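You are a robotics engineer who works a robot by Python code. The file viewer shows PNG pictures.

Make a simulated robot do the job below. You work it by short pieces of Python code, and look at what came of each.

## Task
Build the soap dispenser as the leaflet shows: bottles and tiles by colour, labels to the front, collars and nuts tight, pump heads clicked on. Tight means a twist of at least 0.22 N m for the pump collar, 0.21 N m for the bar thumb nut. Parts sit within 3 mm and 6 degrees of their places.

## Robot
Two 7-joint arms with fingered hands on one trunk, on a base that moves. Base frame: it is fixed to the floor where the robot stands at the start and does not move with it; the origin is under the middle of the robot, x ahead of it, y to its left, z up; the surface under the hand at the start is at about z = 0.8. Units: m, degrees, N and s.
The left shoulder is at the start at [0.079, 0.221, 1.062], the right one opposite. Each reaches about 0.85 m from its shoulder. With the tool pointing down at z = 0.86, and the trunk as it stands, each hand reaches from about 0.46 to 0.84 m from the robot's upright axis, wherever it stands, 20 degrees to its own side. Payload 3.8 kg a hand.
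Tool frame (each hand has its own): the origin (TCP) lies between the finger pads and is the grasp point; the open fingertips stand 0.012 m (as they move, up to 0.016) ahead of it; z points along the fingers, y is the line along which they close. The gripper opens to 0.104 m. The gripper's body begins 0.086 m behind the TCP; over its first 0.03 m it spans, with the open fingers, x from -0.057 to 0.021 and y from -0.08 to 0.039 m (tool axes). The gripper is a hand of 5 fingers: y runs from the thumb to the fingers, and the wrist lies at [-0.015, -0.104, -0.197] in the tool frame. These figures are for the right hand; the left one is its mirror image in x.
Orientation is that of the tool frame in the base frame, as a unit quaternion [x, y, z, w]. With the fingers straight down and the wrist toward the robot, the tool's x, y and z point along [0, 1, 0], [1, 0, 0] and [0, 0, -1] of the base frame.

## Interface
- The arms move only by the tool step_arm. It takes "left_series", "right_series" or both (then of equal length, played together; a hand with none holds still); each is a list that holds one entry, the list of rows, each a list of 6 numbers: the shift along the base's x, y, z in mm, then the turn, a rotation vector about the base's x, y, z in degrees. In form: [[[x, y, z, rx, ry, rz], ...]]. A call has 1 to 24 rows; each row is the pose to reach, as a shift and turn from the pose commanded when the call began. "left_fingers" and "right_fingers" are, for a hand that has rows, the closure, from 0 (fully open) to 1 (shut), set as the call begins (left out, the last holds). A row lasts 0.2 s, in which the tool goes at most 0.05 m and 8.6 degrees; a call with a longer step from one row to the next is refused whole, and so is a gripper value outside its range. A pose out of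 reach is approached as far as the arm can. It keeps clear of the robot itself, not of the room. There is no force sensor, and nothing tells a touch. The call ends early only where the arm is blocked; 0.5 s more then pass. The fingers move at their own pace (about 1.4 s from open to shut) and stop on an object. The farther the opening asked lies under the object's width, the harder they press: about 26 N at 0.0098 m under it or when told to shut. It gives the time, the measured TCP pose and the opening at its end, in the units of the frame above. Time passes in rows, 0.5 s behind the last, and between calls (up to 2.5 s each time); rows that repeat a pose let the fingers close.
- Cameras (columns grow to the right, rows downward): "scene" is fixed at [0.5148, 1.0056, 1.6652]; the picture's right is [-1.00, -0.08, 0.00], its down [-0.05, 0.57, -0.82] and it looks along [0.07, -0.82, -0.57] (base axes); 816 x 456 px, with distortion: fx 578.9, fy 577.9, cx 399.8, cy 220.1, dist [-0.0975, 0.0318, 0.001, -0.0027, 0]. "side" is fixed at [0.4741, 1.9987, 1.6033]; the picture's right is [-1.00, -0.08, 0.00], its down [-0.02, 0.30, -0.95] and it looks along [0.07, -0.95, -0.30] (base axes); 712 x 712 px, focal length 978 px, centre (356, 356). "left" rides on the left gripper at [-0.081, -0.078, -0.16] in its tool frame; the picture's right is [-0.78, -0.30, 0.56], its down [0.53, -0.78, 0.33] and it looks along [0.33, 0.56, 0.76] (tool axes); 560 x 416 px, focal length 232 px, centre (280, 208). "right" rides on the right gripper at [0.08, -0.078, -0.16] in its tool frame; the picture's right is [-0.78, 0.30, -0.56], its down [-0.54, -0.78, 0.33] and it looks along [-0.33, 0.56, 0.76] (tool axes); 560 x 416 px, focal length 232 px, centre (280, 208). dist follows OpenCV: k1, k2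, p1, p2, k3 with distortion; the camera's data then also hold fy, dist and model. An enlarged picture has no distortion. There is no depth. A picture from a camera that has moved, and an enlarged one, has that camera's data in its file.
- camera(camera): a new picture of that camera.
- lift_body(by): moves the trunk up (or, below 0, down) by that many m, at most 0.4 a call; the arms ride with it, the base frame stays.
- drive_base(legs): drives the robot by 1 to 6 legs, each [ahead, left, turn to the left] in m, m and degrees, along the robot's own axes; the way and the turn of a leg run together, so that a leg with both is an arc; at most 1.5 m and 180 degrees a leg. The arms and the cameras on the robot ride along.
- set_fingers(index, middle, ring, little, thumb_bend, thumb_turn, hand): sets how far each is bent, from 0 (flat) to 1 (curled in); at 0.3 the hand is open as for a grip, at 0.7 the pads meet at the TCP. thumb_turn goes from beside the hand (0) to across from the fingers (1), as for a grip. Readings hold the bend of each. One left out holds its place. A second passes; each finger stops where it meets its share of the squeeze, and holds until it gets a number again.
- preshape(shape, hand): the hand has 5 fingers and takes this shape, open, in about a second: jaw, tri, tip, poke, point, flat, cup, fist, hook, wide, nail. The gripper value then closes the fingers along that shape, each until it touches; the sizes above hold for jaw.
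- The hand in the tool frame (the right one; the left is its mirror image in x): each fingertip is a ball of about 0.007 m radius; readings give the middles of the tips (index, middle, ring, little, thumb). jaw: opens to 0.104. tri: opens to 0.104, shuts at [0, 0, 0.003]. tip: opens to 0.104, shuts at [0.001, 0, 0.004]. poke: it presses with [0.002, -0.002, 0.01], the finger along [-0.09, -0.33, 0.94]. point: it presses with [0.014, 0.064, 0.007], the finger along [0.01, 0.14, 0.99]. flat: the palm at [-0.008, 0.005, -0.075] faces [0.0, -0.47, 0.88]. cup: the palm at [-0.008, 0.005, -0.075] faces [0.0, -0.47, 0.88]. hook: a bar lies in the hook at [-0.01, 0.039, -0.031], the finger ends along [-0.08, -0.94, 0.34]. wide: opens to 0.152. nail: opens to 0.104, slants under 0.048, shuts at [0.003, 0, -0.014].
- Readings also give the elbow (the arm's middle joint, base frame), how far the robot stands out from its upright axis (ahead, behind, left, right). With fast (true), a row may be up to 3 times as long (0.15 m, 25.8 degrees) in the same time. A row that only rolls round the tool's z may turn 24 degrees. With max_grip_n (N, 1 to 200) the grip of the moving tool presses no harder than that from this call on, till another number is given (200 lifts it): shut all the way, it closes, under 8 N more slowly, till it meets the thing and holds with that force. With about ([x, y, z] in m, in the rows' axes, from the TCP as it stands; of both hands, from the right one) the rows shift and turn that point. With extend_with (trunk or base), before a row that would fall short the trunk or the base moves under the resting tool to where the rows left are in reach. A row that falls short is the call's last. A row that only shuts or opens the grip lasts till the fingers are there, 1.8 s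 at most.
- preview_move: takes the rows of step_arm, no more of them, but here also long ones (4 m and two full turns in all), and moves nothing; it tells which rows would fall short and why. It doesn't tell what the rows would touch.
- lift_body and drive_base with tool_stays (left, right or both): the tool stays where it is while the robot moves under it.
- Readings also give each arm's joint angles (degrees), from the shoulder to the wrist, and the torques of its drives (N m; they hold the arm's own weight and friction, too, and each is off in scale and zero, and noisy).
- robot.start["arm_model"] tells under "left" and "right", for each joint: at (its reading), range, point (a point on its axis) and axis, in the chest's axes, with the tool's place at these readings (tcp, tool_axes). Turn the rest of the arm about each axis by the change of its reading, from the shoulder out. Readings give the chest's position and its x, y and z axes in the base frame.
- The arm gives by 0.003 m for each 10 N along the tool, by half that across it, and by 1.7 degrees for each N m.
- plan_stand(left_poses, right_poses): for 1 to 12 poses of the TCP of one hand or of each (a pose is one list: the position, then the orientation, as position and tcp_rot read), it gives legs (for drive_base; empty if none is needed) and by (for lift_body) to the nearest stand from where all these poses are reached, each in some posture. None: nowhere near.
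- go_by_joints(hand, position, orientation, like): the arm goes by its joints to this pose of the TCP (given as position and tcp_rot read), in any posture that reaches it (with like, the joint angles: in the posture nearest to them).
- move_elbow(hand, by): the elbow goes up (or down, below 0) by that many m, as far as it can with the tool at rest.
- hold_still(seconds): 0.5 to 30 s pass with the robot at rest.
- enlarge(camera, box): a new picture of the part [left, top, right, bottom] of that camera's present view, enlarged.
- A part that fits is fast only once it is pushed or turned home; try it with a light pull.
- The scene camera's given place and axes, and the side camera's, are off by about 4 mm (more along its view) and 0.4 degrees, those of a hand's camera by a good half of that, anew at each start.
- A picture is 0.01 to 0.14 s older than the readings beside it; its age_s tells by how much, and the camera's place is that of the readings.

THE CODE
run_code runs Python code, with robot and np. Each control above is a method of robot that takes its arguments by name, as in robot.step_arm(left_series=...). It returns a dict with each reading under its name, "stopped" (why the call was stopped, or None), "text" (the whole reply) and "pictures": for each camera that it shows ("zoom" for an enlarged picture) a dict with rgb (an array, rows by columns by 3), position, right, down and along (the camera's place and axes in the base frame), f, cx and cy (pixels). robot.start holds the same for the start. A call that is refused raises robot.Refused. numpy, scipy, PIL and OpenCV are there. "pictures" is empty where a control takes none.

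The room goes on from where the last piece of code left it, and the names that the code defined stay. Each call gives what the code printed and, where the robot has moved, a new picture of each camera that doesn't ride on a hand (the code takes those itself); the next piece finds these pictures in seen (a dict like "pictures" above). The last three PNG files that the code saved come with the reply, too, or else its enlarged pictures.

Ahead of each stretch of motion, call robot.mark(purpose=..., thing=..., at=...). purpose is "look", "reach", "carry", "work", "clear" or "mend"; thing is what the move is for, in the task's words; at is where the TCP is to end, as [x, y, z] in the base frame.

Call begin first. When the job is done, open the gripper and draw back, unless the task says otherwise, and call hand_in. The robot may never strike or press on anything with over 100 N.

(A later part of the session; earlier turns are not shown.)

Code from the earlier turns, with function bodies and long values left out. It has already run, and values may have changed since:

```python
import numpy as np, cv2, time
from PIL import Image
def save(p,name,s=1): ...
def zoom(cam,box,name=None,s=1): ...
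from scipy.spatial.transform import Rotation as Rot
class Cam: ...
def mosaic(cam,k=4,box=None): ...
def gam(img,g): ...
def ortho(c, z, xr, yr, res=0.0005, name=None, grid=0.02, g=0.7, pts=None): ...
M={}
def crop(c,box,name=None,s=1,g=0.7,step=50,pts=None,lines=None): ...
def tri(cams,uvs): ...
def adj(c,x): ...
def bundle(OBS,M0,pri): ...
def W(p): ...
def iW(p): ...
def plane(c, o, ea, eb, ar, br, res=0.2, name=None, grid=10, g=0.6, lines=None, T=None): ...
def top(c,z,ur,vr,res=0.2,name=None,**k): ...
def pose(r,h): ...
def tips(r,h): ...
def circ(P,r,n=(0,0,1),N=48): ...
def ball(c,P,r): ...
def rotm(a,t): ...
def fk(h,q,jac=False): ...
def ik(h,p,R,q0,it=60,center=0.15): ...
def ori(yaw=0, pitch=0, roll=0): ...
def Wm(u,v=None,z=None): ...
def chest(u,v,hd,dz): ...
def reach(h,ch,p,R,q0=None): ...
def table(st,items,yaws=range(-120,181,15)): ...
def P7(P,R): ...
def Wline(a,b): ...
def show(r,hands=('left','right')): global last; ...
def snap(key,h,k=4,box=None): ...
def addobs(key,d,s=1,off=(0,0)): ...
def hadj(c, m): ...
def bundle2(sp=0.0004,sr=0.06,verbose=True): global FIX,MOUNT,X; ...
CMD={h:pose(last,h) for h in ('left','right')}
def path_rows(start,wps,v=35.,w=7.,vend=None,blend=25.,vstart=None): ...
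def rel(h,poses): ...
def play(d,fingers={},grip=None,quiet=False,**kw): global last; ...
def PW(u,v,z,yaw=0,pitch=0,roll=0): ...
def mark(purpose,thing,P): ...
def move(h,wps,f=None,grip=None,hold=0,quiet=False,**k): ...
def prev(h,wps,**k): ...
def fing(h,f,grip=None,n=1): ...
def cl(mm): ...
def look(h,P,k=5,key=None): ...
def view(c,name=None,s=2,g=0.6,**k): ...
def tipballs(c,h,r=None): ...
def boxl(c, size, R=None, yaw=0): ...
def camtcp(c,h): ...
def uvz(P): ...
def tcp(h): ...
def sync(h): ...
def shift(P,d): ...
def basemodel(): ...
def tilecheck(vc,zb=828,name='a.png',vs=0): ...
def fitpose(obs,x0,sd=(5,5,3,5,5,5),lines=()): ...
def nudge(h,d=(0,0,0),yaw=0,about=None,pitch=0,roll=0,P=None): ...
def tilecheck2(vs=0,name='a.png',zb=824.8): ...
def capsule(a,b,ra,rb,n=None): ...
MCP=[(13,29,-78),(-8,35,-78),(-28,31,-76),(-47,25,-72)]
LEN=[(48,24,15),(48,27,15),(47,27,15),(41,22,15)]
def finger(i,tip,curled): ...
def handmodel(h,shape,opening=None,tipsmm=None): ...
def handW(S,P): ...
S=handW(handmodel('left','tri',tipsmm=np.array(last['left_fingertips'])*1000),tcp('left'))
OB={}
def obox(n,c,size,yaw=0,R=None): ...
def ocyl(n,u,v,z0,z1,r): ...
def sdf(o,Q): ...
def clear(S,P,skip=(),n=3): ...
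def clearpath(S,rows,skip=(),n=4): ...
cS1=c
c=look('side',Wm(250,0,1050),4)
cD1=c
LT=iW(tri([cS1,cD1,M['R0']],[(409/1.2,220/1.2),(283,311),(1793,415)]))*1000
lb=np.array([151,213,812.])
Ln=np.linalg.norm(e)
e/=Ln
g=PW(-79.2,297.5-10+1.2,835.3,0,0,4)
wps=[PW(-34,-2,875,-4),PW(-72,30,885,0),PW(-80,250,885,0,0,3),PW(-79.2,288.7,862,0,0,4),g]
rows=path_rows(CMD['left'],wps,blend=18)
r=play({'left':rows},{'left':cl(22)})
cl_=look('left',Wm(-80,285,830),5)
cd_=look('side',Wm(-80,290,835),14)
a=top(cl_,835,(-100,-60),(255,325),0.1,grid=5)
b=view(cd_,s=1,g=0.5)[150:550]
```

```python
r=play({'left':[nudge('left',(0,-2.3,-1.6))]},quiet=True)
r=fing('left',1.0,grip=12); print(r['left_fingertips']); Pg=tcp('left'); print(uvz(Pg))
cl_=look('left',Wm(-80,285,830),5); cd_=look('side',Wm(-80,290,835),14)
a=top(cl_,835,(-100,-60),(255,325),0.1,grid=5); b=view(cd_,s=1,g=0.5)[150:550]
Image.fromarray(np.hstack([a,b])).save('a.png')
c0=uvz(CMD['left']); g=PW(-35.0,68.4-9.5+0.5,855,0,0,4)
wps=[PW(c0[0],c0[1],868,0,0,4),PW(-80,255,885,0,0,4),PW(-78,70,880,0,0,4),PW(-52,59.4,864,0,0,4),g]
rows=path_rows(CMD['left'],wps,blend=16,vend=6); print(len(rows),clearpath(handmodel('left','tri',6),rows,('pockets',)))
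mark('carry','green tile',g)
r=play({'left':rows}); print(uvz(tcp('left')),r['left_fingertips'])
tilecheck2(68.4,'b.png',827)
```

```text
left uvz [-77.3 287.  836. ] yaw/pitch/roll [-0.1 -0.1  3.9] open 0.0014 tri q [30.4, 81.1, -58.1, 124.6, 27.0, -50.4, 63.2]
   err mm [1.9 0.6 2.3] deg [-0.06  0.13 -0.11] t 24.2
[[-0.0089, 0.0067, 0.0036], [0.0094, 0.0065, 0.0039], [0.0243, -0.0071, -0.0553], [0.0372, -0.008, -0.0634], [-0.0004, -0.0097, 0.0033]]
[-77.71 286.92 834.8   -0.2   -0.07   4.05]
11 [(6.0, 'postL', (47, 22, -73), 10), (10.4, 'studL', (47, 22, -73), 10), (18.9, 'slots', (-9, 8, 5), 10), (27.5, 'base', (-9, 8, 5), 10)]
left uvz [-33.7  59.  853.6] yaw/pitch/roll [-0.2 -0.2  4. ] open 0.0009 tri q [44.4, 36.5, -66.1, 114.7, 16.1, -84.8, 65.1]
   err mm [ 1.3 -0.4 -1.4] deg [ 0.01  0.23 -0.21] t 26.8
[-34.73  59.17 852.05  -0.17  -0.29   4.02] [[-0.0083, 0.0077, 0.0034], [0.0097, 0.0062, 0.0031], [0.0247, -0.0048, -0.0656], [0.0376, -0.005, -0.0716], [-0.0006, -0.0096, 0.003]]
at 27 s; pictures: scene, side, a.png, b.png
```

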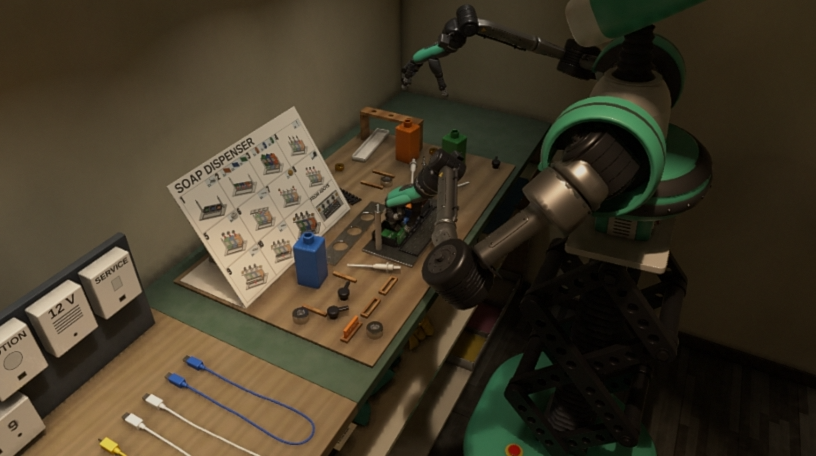

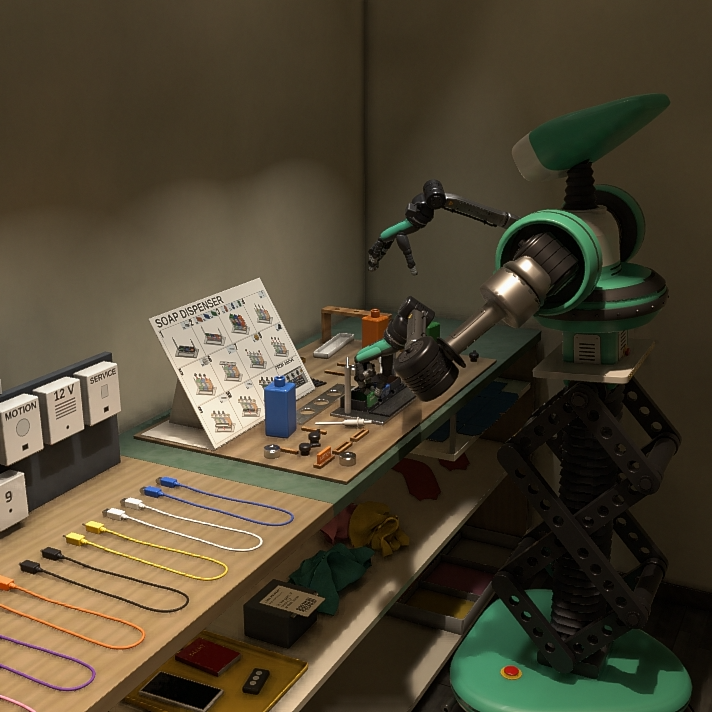

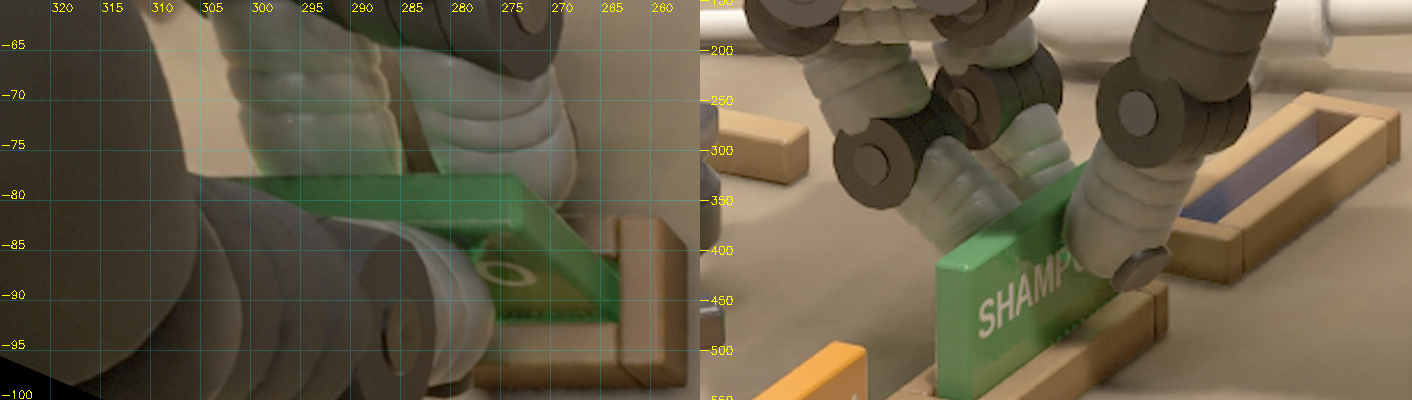

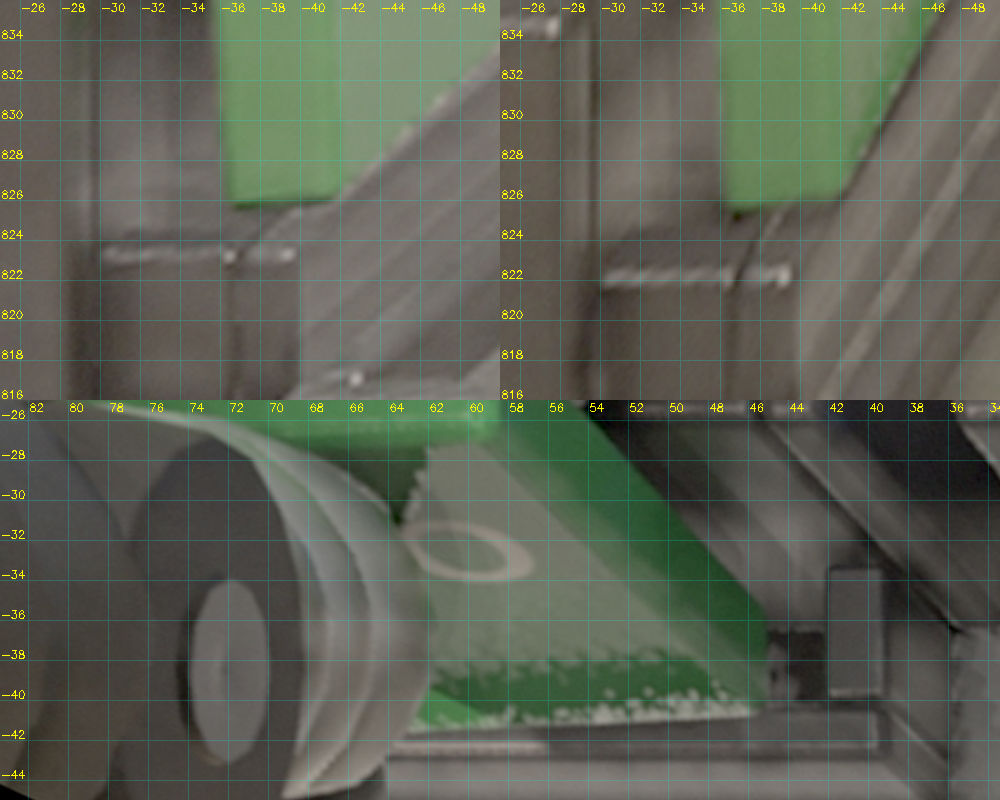

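```python
print(last['left_joint torques'])
g1=nudge('left',(3.4,-1.5,0.8),-3.0,about=Wm(-38.5,69.5,826)); r=play({'left':[g1]}); print(uvz(tcp('left')),r['left_joint torques'],r['left_fingertips'])
tilecheck2(68.4,'a.png',825)
```

```text
[13.15, 1.98, 9.5, 6.16, -0.66, 0.31, 0.0]
left uvz [-32.7  58.3 854.7] yaw/pitch/roll [-2.8  0.   3.5] open 0.0009 tri q [44.6, 37.4, -65.9, 114.8, 17.2, -82.5, 63.1]
   err mm [-0.5  0.5 -1.1] deg [-0.5  -0.01  0.21] t 27.3
[-32.95  58.71 853.67  -2.72  -0.02   3.55] [14.2, 2.09, 10.37, 5.79, -0.67, 0.37, -0.06] [[-0.0083, 0.0077, 0.0034], [0.0097, 0.0062, 0.0031], [0.0247, -0.0048, -0.0656], [0.0376, -0.005, -0.0716], [-0.0006, -0.0096, 0.003]]
at 27 s; pictures: scene, side, a.png
```

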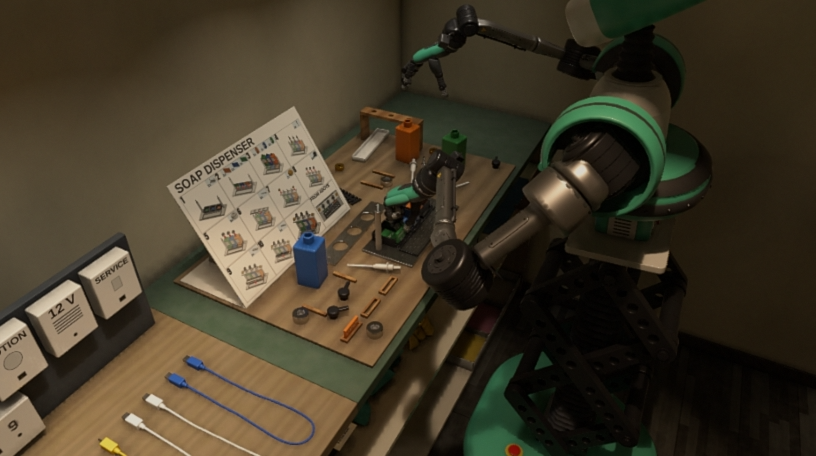

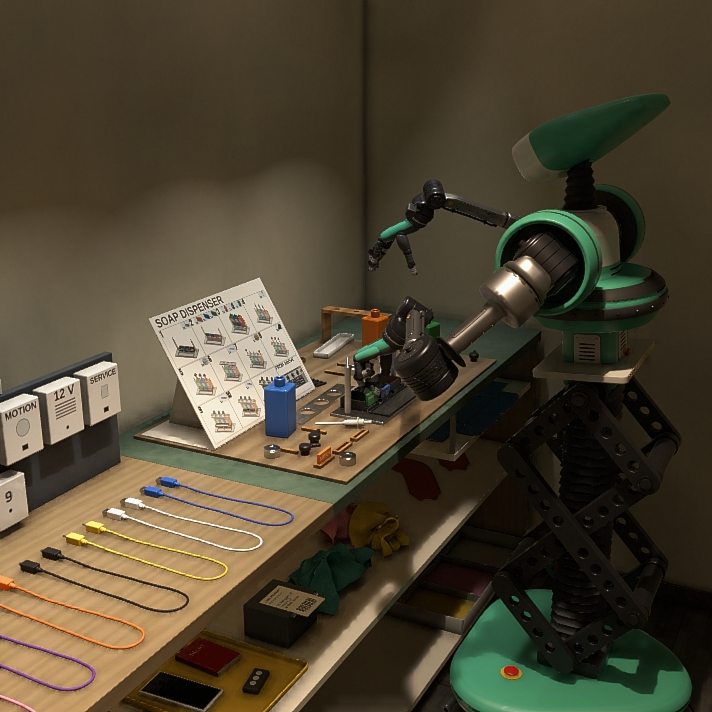

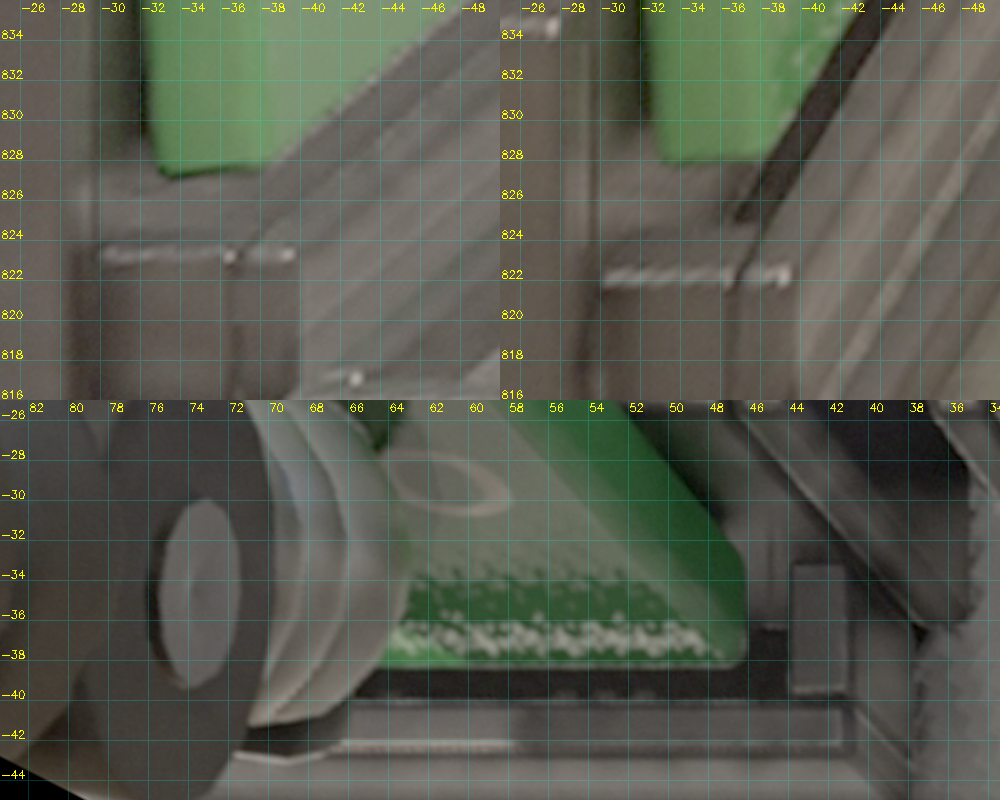

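```python
r=play({'left':[nudge('left',(0.4,0,-1.6))]},quiet=True)
r=fing('left',cl(11))
cd_=look('side',Wm(-35,45,833),14); view(cd_,'a.png',s=1.2,g=0.45)
a=plane(cd_,[0,68.4+23.7,0],[1,0,0],[0,0,1],(-20,-50),(810,850),0.08,grid=5,g=0.45); b=plane(cd_,[0,23.7,0],[1,0,0],[0,0,1],(-20,-50),(810,850),0.08,grid=5,g=0.45)
Image.fromarray(np.hstack([a,b])).save('b.png')
```

```text
left uvz [-31.8  57.  853.9] yaw/pitch/roll [-3.  -0.2  3.8] open 0.0101 tri q [44.7, 37.1, -66.1, 114.4, 17.1, -82.4, 62.7]
   err mm [-0.1 -0.7 -0.3] deg [-0.21  0.21  0.06] t 29.5
at 29 s; pictures: scene, side, a.png, b.png
```

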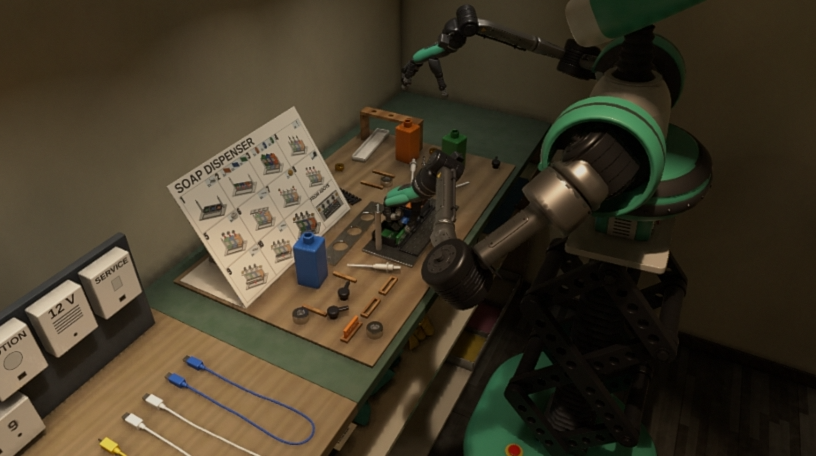

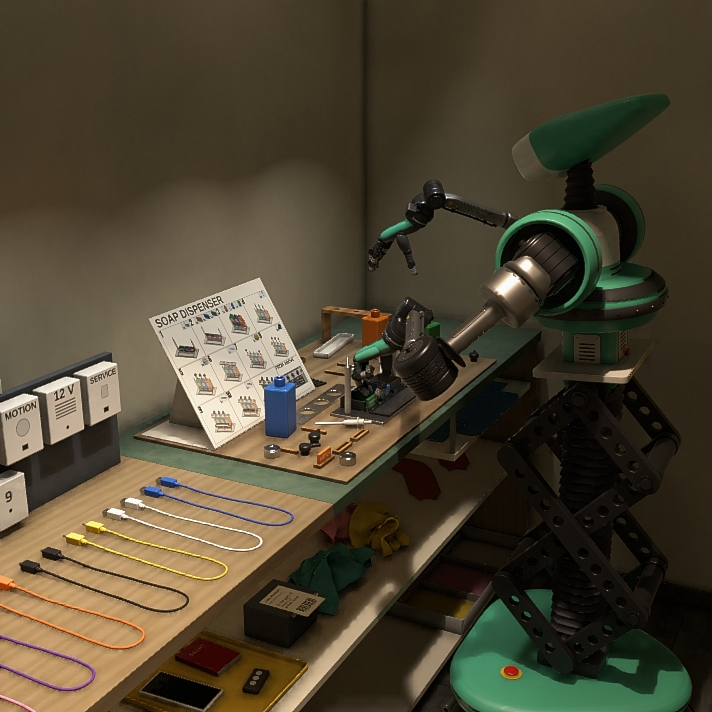

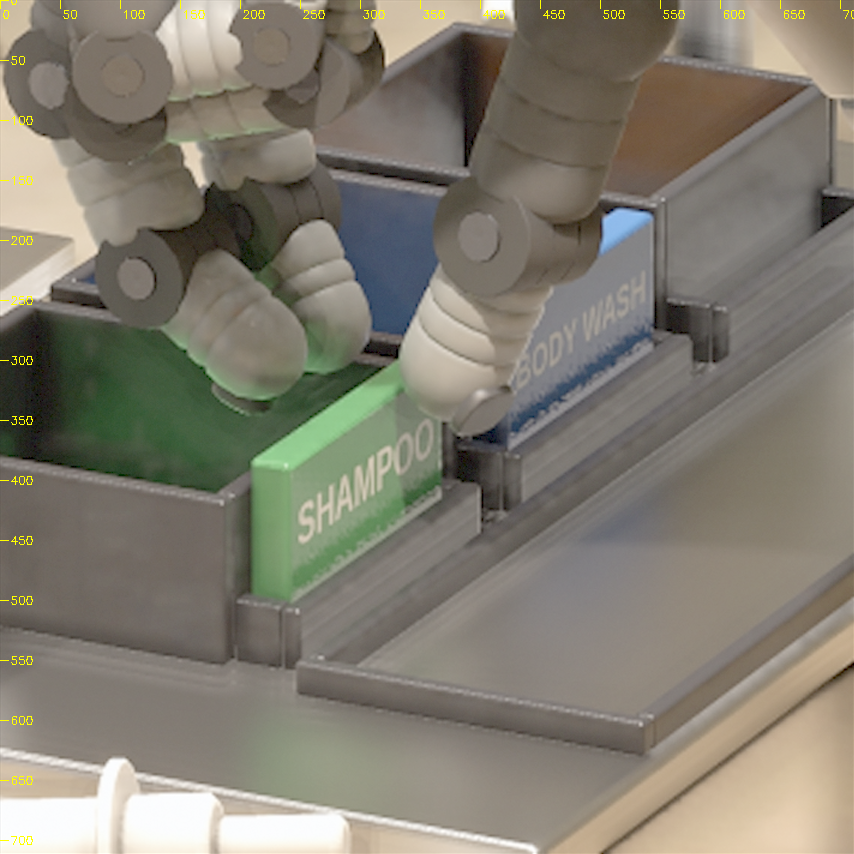

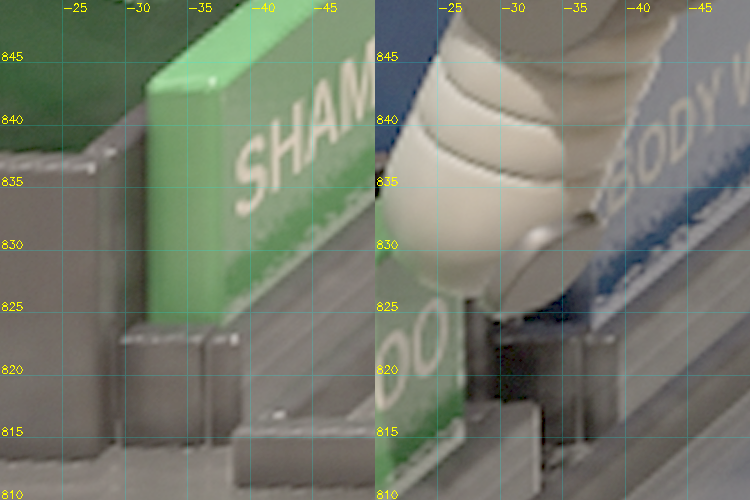

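```python
obox('tiles',(-34.7,0,829),(6,185,28.5))
g=PW(-79.5,375.3-1.5,833.8,0,0,0)
wps=[PW(-35,56,874,-3,0,4),PW(-75,66,886,0,0,3),PW(-80,335,885,0,0,0),PW(-79.5,373.8,862,0,0,0),g]
rows=path_rows(CMD['left'],wps,blend=16,vend=6); print(len(rows),clearpath(handmodel('left','tri',22),rows,('pockets','tiles')))
mark('reach','orange tile',g)
r=play({'left':rows},{'left':cl(22)}); print(uvz(tcp('left')))
def tileview(v,name='a.png'):
    cl_=look('left',Wm(-80,v-10,830),5); cd_=look('side',Wm(-80,v,835),14)
    a=top(cl_,835,(-100,-60),(v-40,v+30),0.1,grid=5); b=view(cd_,s=1,g=0.5)[150:550]
    Image.fromarray(np.hstack([a,b])).save(name)
tileview(375.3)
```

```text
14 [(7.7, 'colB', (0, -21, -3), 13), (11.2, 'postL', (45, 20, -57), 0), (13.2, 'head2', (-9, 27, -7), 13), (13.6, 'studL', (47, 22, -73), 0)]
left uvz [-79.8 372.9 834.2] yaw/pitch/roll [-0.3  0.1 -0.1] open 0.0199 tri q [26.6, 92.3, -57.0, 116.0, 39.6, -29.4, 55.3]
   err mm [-0.3 -0.9  0.4] deg [-0.06 -0.1  -0.28] t 32.7
[-79.02 373.43 832.69  -0.12  -0.04   0.1 ]
at 33 s; pictures: scene, side, a.png
```

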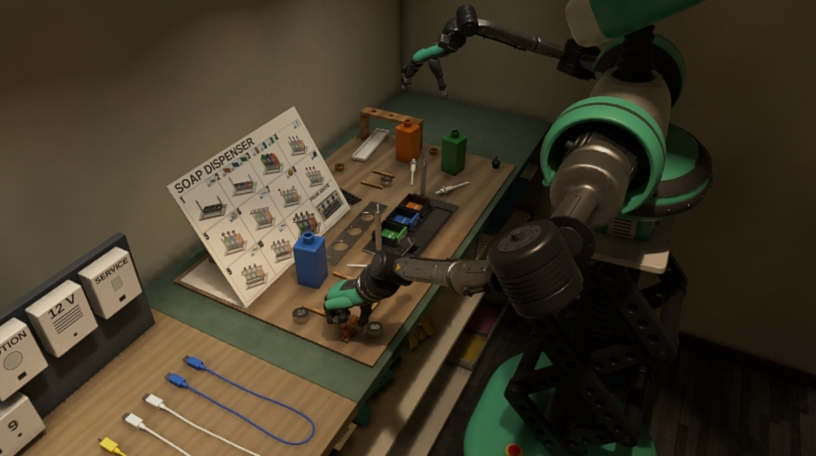

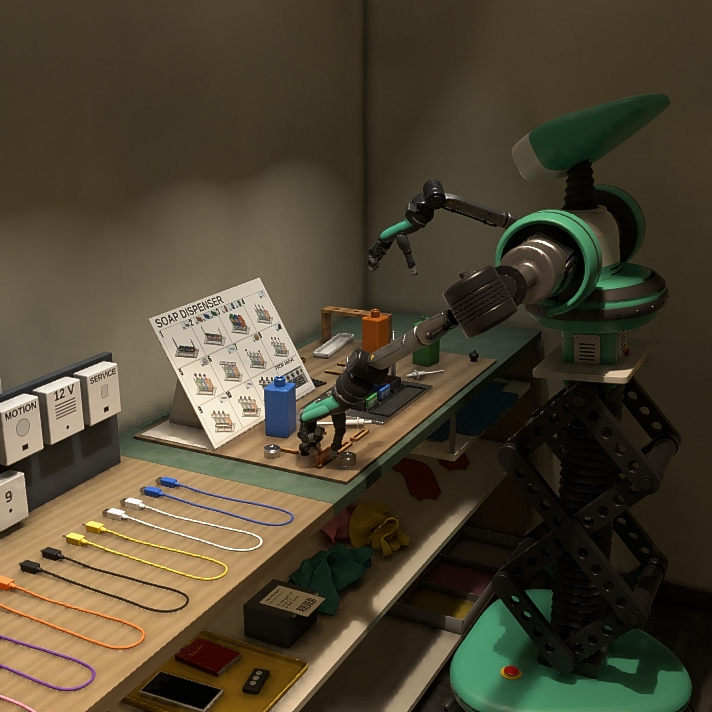

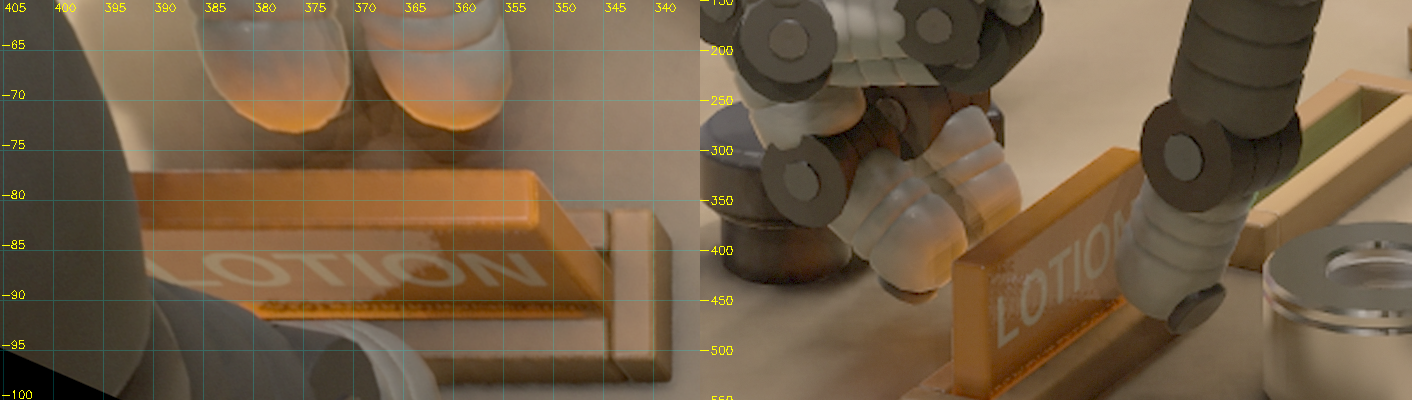

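```python
r=play({'left':[nudge('left',(0.8,0,2.3))]},quiet=True)
r=fing('left',1.0,grip=12); print(r['left_fingertips']); Pg=tcp('left'); print(uvz(Pg)); tileview(375.3)
c0=uvz(CMD['left']); g=PW(-33.3,-68.4-2.1+0.3,856.5,-2.5,0,0)
wps=[PW(c0[0],c0[1],868),PW(-80,340,886),PW(-78,-45,882,-2),PW(-50,-70.2,865,-2.5),g]
rows=path_rows(CMD['left'],wps,blend=16,vend=6); print(len(rows),clearpath(handmodel('left','tri',6),rows,('pockets',)))
mark('carry','orange tile',g)
r=play({'left':rows}); print(uvz(tcp('left')),r['left_fingertips'])
tilecheck2(-68.4,'b.png',827)
```

```text
left uvz [-78.8 373.7 835.3] yaw/pitch/roll [-0.3  0.1 -0.1] open 0.0 tri q [26.7, 92.6, -56.8, 116.2, 40.3, -29.6, 54.9]
   err mm [-0.1 -0.1 -0.8] deg [-0.06 -0.1  -0.28] t 34.7
[[-0.0093, 0.0082, 0.0046], [0.01, 0.0097, 0.0034], [0.0246, -0.0067, -0.0595], [0.0359, -0.0084, -0.0647], [0.0002, -0.0075, 0.0024]]
[-79.41 372.89 835.57  -0.17  -0.03   0.07]
17 [(1.7, 'tiles', (0, -8, 5), 16), (19.4, 'postR', (-12, 28, -70), 16), (20.5, 'slots', (0, -8, 5), 16), (23.6, 'studR', (-13, 23, -84), 16)]
left uvz [-33.7 -70.8 857.5] yaw/pitch/roll [-2.3  0.2  0. ] open 0.0 tri q [47.1, 15.7, -69.8, 101.6, 11.4, -87.3, 67.9]
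   err mm [-0.4 -0.6  1. ] deg [ 0.03 -0.16  0.16] t 38.6
[-34.58 -69.87 856.63  -2.51   0.09   0.07] [[-0.0093, 0.0082, 0.0046], [0.0078, 0.0084, 0.0048], [0.0251, -0.0054, -0.0641], [0.0373, -0.0055, -0.0703], [0.0002, -0.0075, 0.0024]]
at 39 s; pictures: scene, side, a.png, b.png
```

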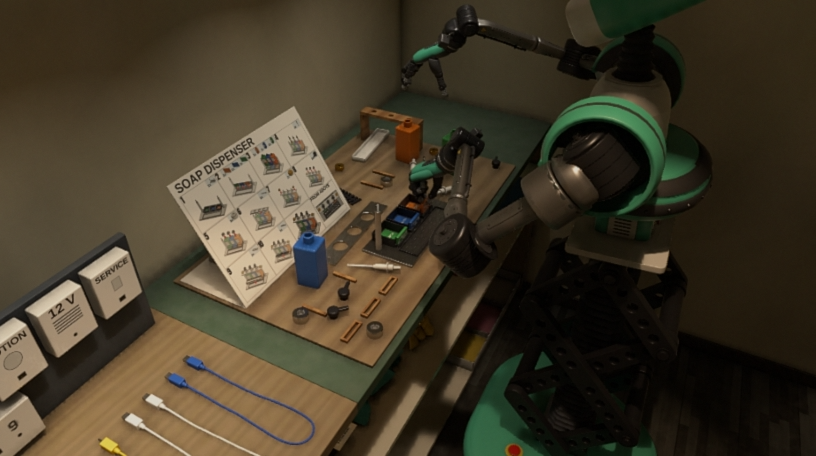

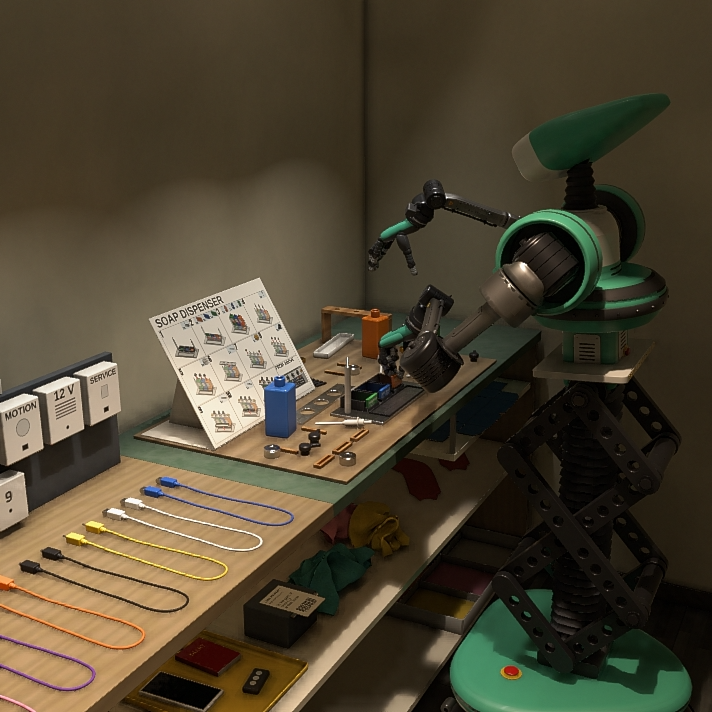

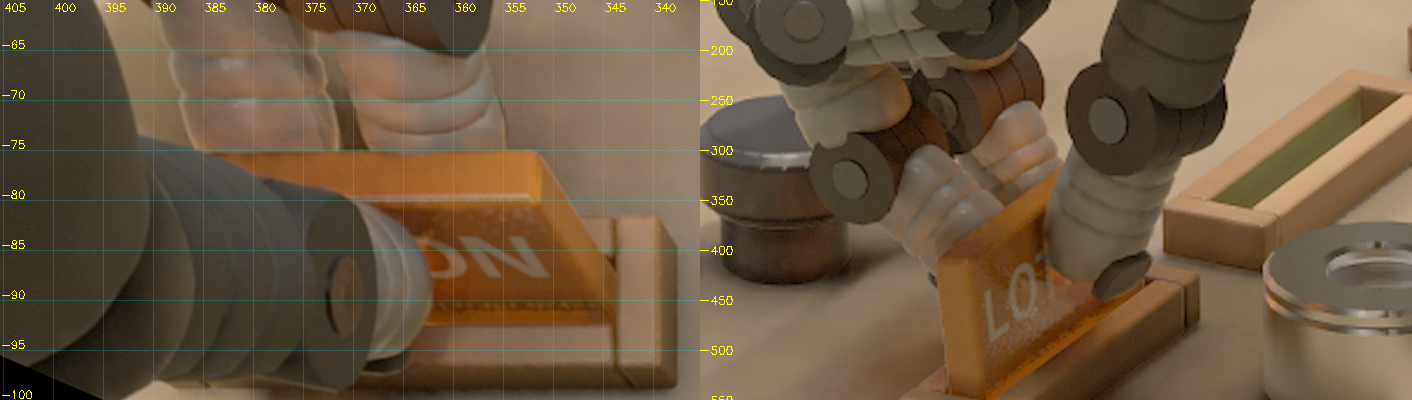

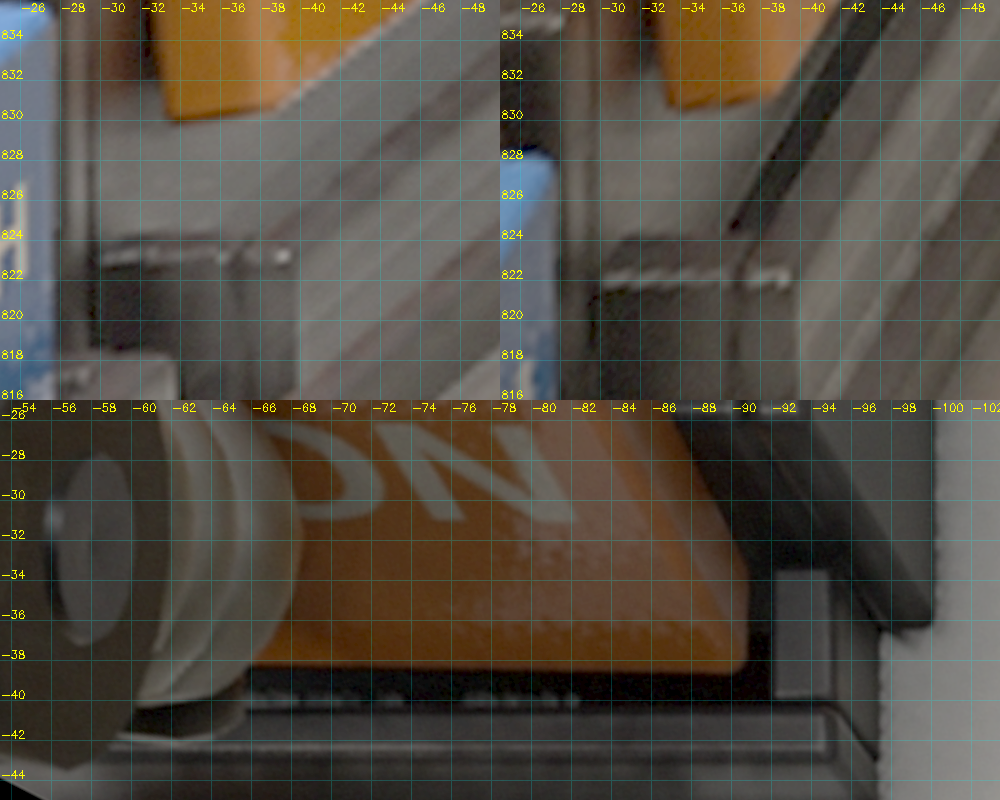

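```python
cd_=look('side',Wm(-35,-55,843),16); cs_=look('scene',Wm(-35,-55,843),16)
a=plane(cd_,[0,-45,0],[1,0,0],[0,0,1],(-22,-50),(820,862),0.06,grid=2,g=0.45); b=plane(cs_,[0,-45,0],[1,0,0],[0,0,1],(-22,-50),(820,862),0.06,grid=2,g=0.45)
Image.fromarray(np.hstack([a,b])).save('a.png')
```

```text
at 39 s; pictures: a.png
```

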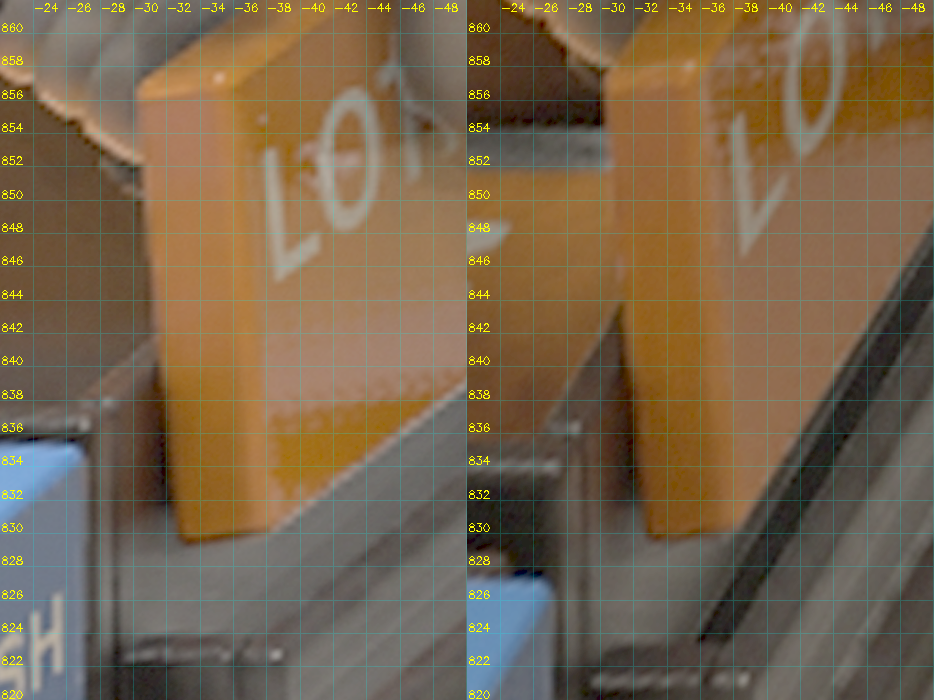

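```python
g1=nudge('left',(0.9,0.9,-3.6),0.8,about=Wm(-35.8,-68.9,828.8),pitch=5.5); r=move('left',[g1],v=12,w=3); print(uvz(tcp('left')),r['left_joint torques'],r['left_fingertips'])
tilecheck2(-68.4,'a.png',825)
```

```text
left uvz [-36.4 -70.8 853.3] yaw/pitch/roll [-1.6  5.5 -0.1] open 0.0 tri q [46.6, 17.0, -73.2, 103.7, 5.1, -86.2, 72.5]
   err mm [-1.3 -1.5  0.3] deg [-0.38  0.    0.13] t 39.6
[-36.41 -70.5  851.59  -1.46   5.5   -0.03] [14.67, -0.8, 9.64, 5.56, -0.95, 0.39, 0.03] [[-0.0079, 0.0089, 0.0043], [0.0078, 0.0084, 0.0048], [0.0251, -0.0054, -0.0641], [0.0373, -0.0055, -0.0703], [0.0002, -0.0075, 0.0024]]
at 40 s; pictures: scene, side, a.png
```

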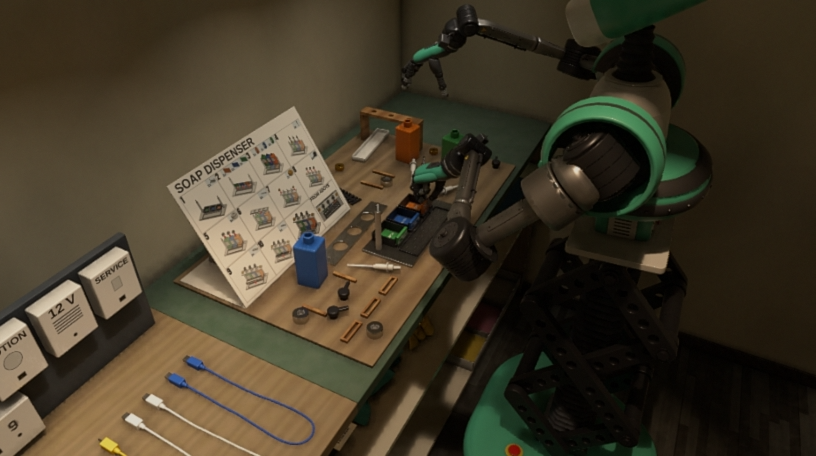

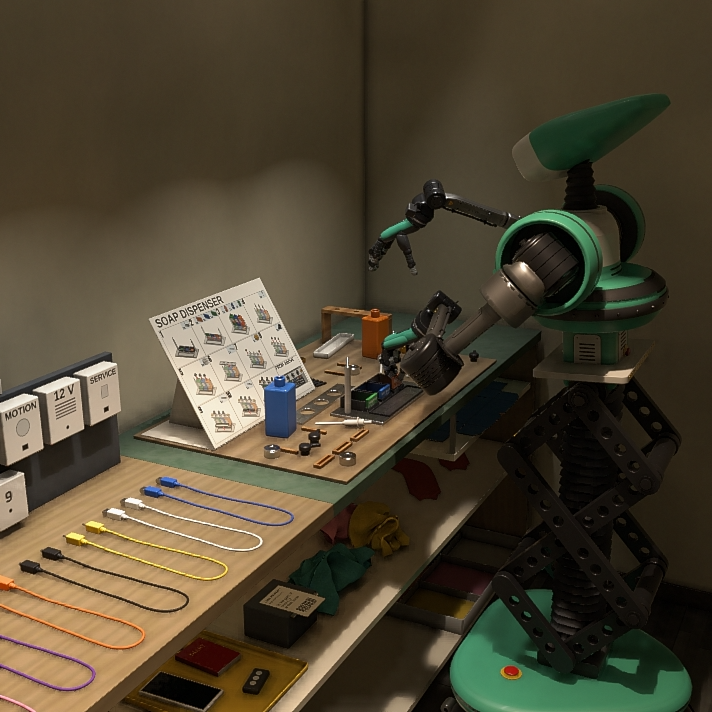

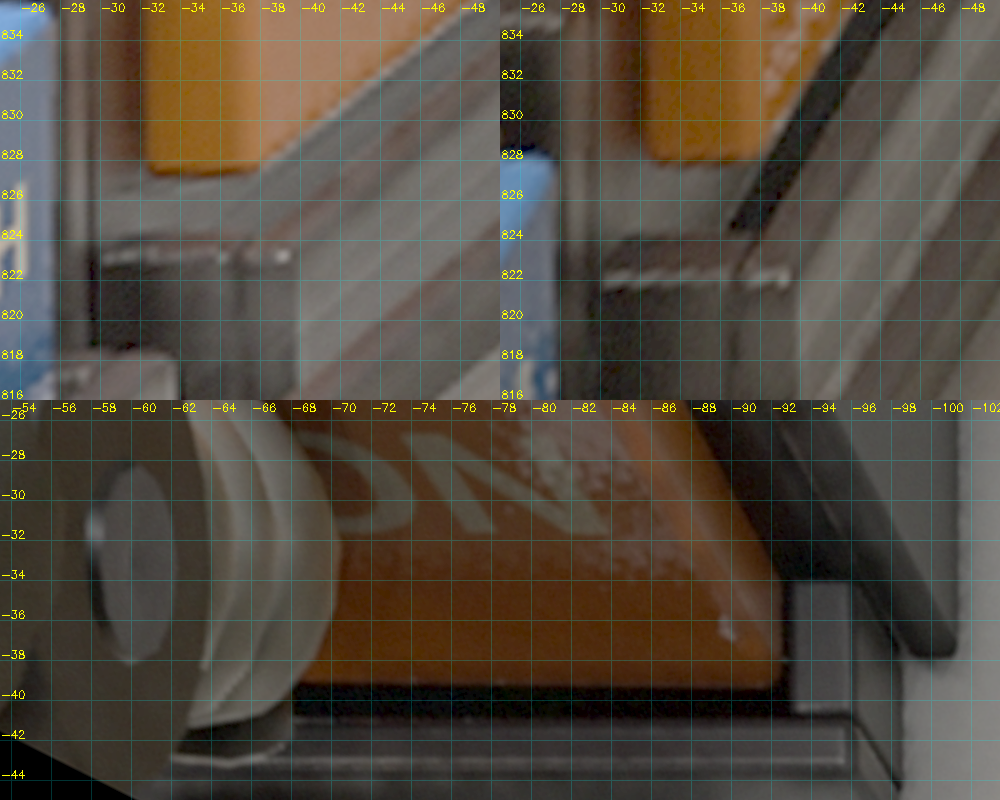

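```python
r=play({'left':[nudge('left',(0.2,1.2,-1.2))]}); print(r['left_joint torques'])
tilecheck2(-68.4,'a.png',825)
```

```text
left uvz [-35.6 -69.7 852.3] yaw/pitch/roll [-1.6  5.5 -0.1] open 0.0 tri q [46.4, 17.2, -73.2, 103.7, 4.9, -86.0, 72.6]
   err mm [-0.7 -1.6  0.5] deg [-0.38  0.    0.13] t 40.3
[15.15, -0.89, 10.03, 5.24, -0.89, 0.23, -0.08]
at 40 s; pictures: scene, side, a.png
```

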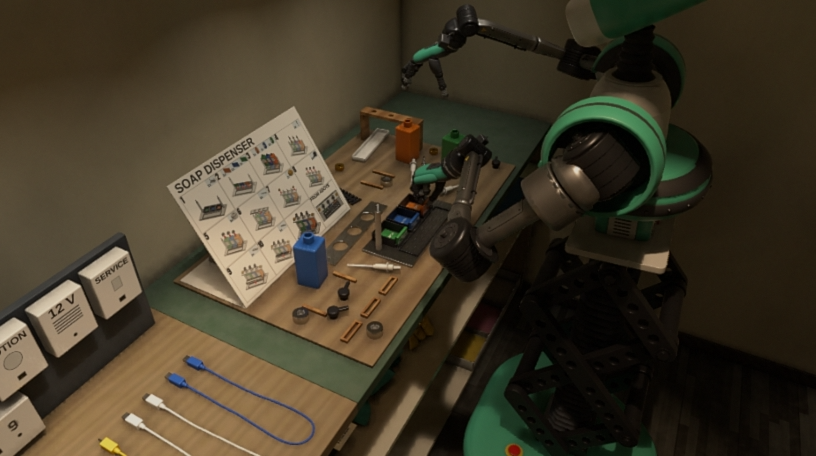

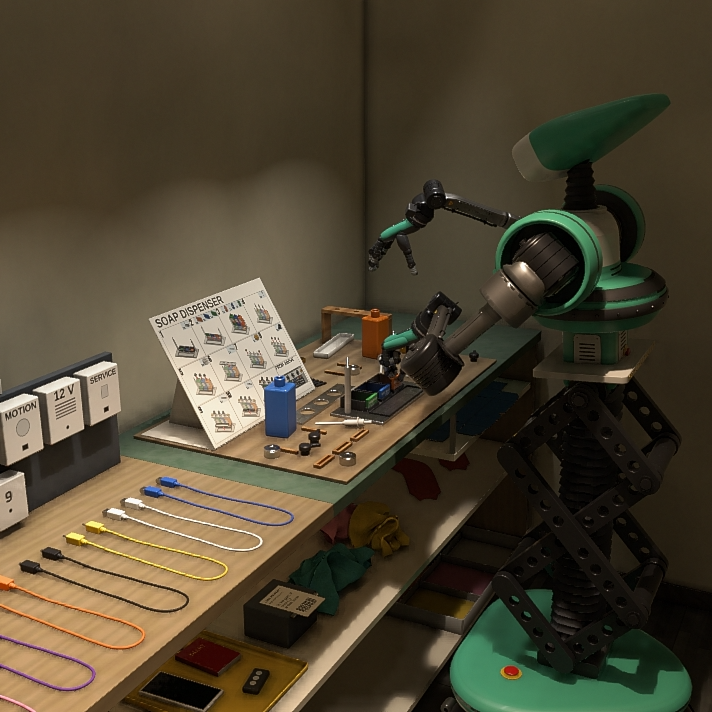

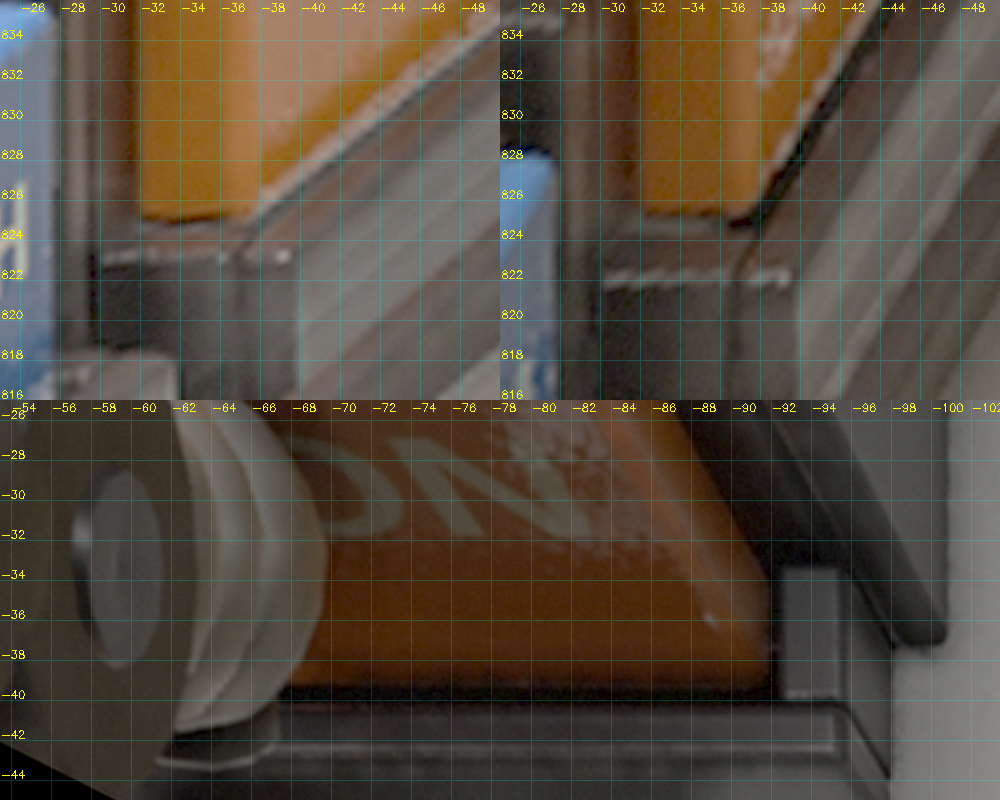

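```python
r=fing('left',cl(11))
cs_=look('scene',Wm(-35,0,833),8); view(cs_,'a.png',s=1.2,g=0.45)
ims=[top(M[k],z,(40,120),(240,320),0.16,grid=5) for z in (918.5,807) for k in ('L1','R0','S0')]
Image.fromarray(np.vstack([np.hstack(ims[:3]),np.hstack(ims[3:])])).save('b.png')
```

```text
left uvz [-33.5 -70.1 851.8] yaw/pitch/roll [-1.5  5.6 -0.1] open 0.0117 tri q [46.5, 17.2, -73.2, 103.5, 4.9, -85.8, 72.5]
   err mm [ 1.3 -2.  -0. ] deg [-0.29 -0.06  0.23] t 41.8
at 42 s; pictures: scene, side, a.png, b.png
```

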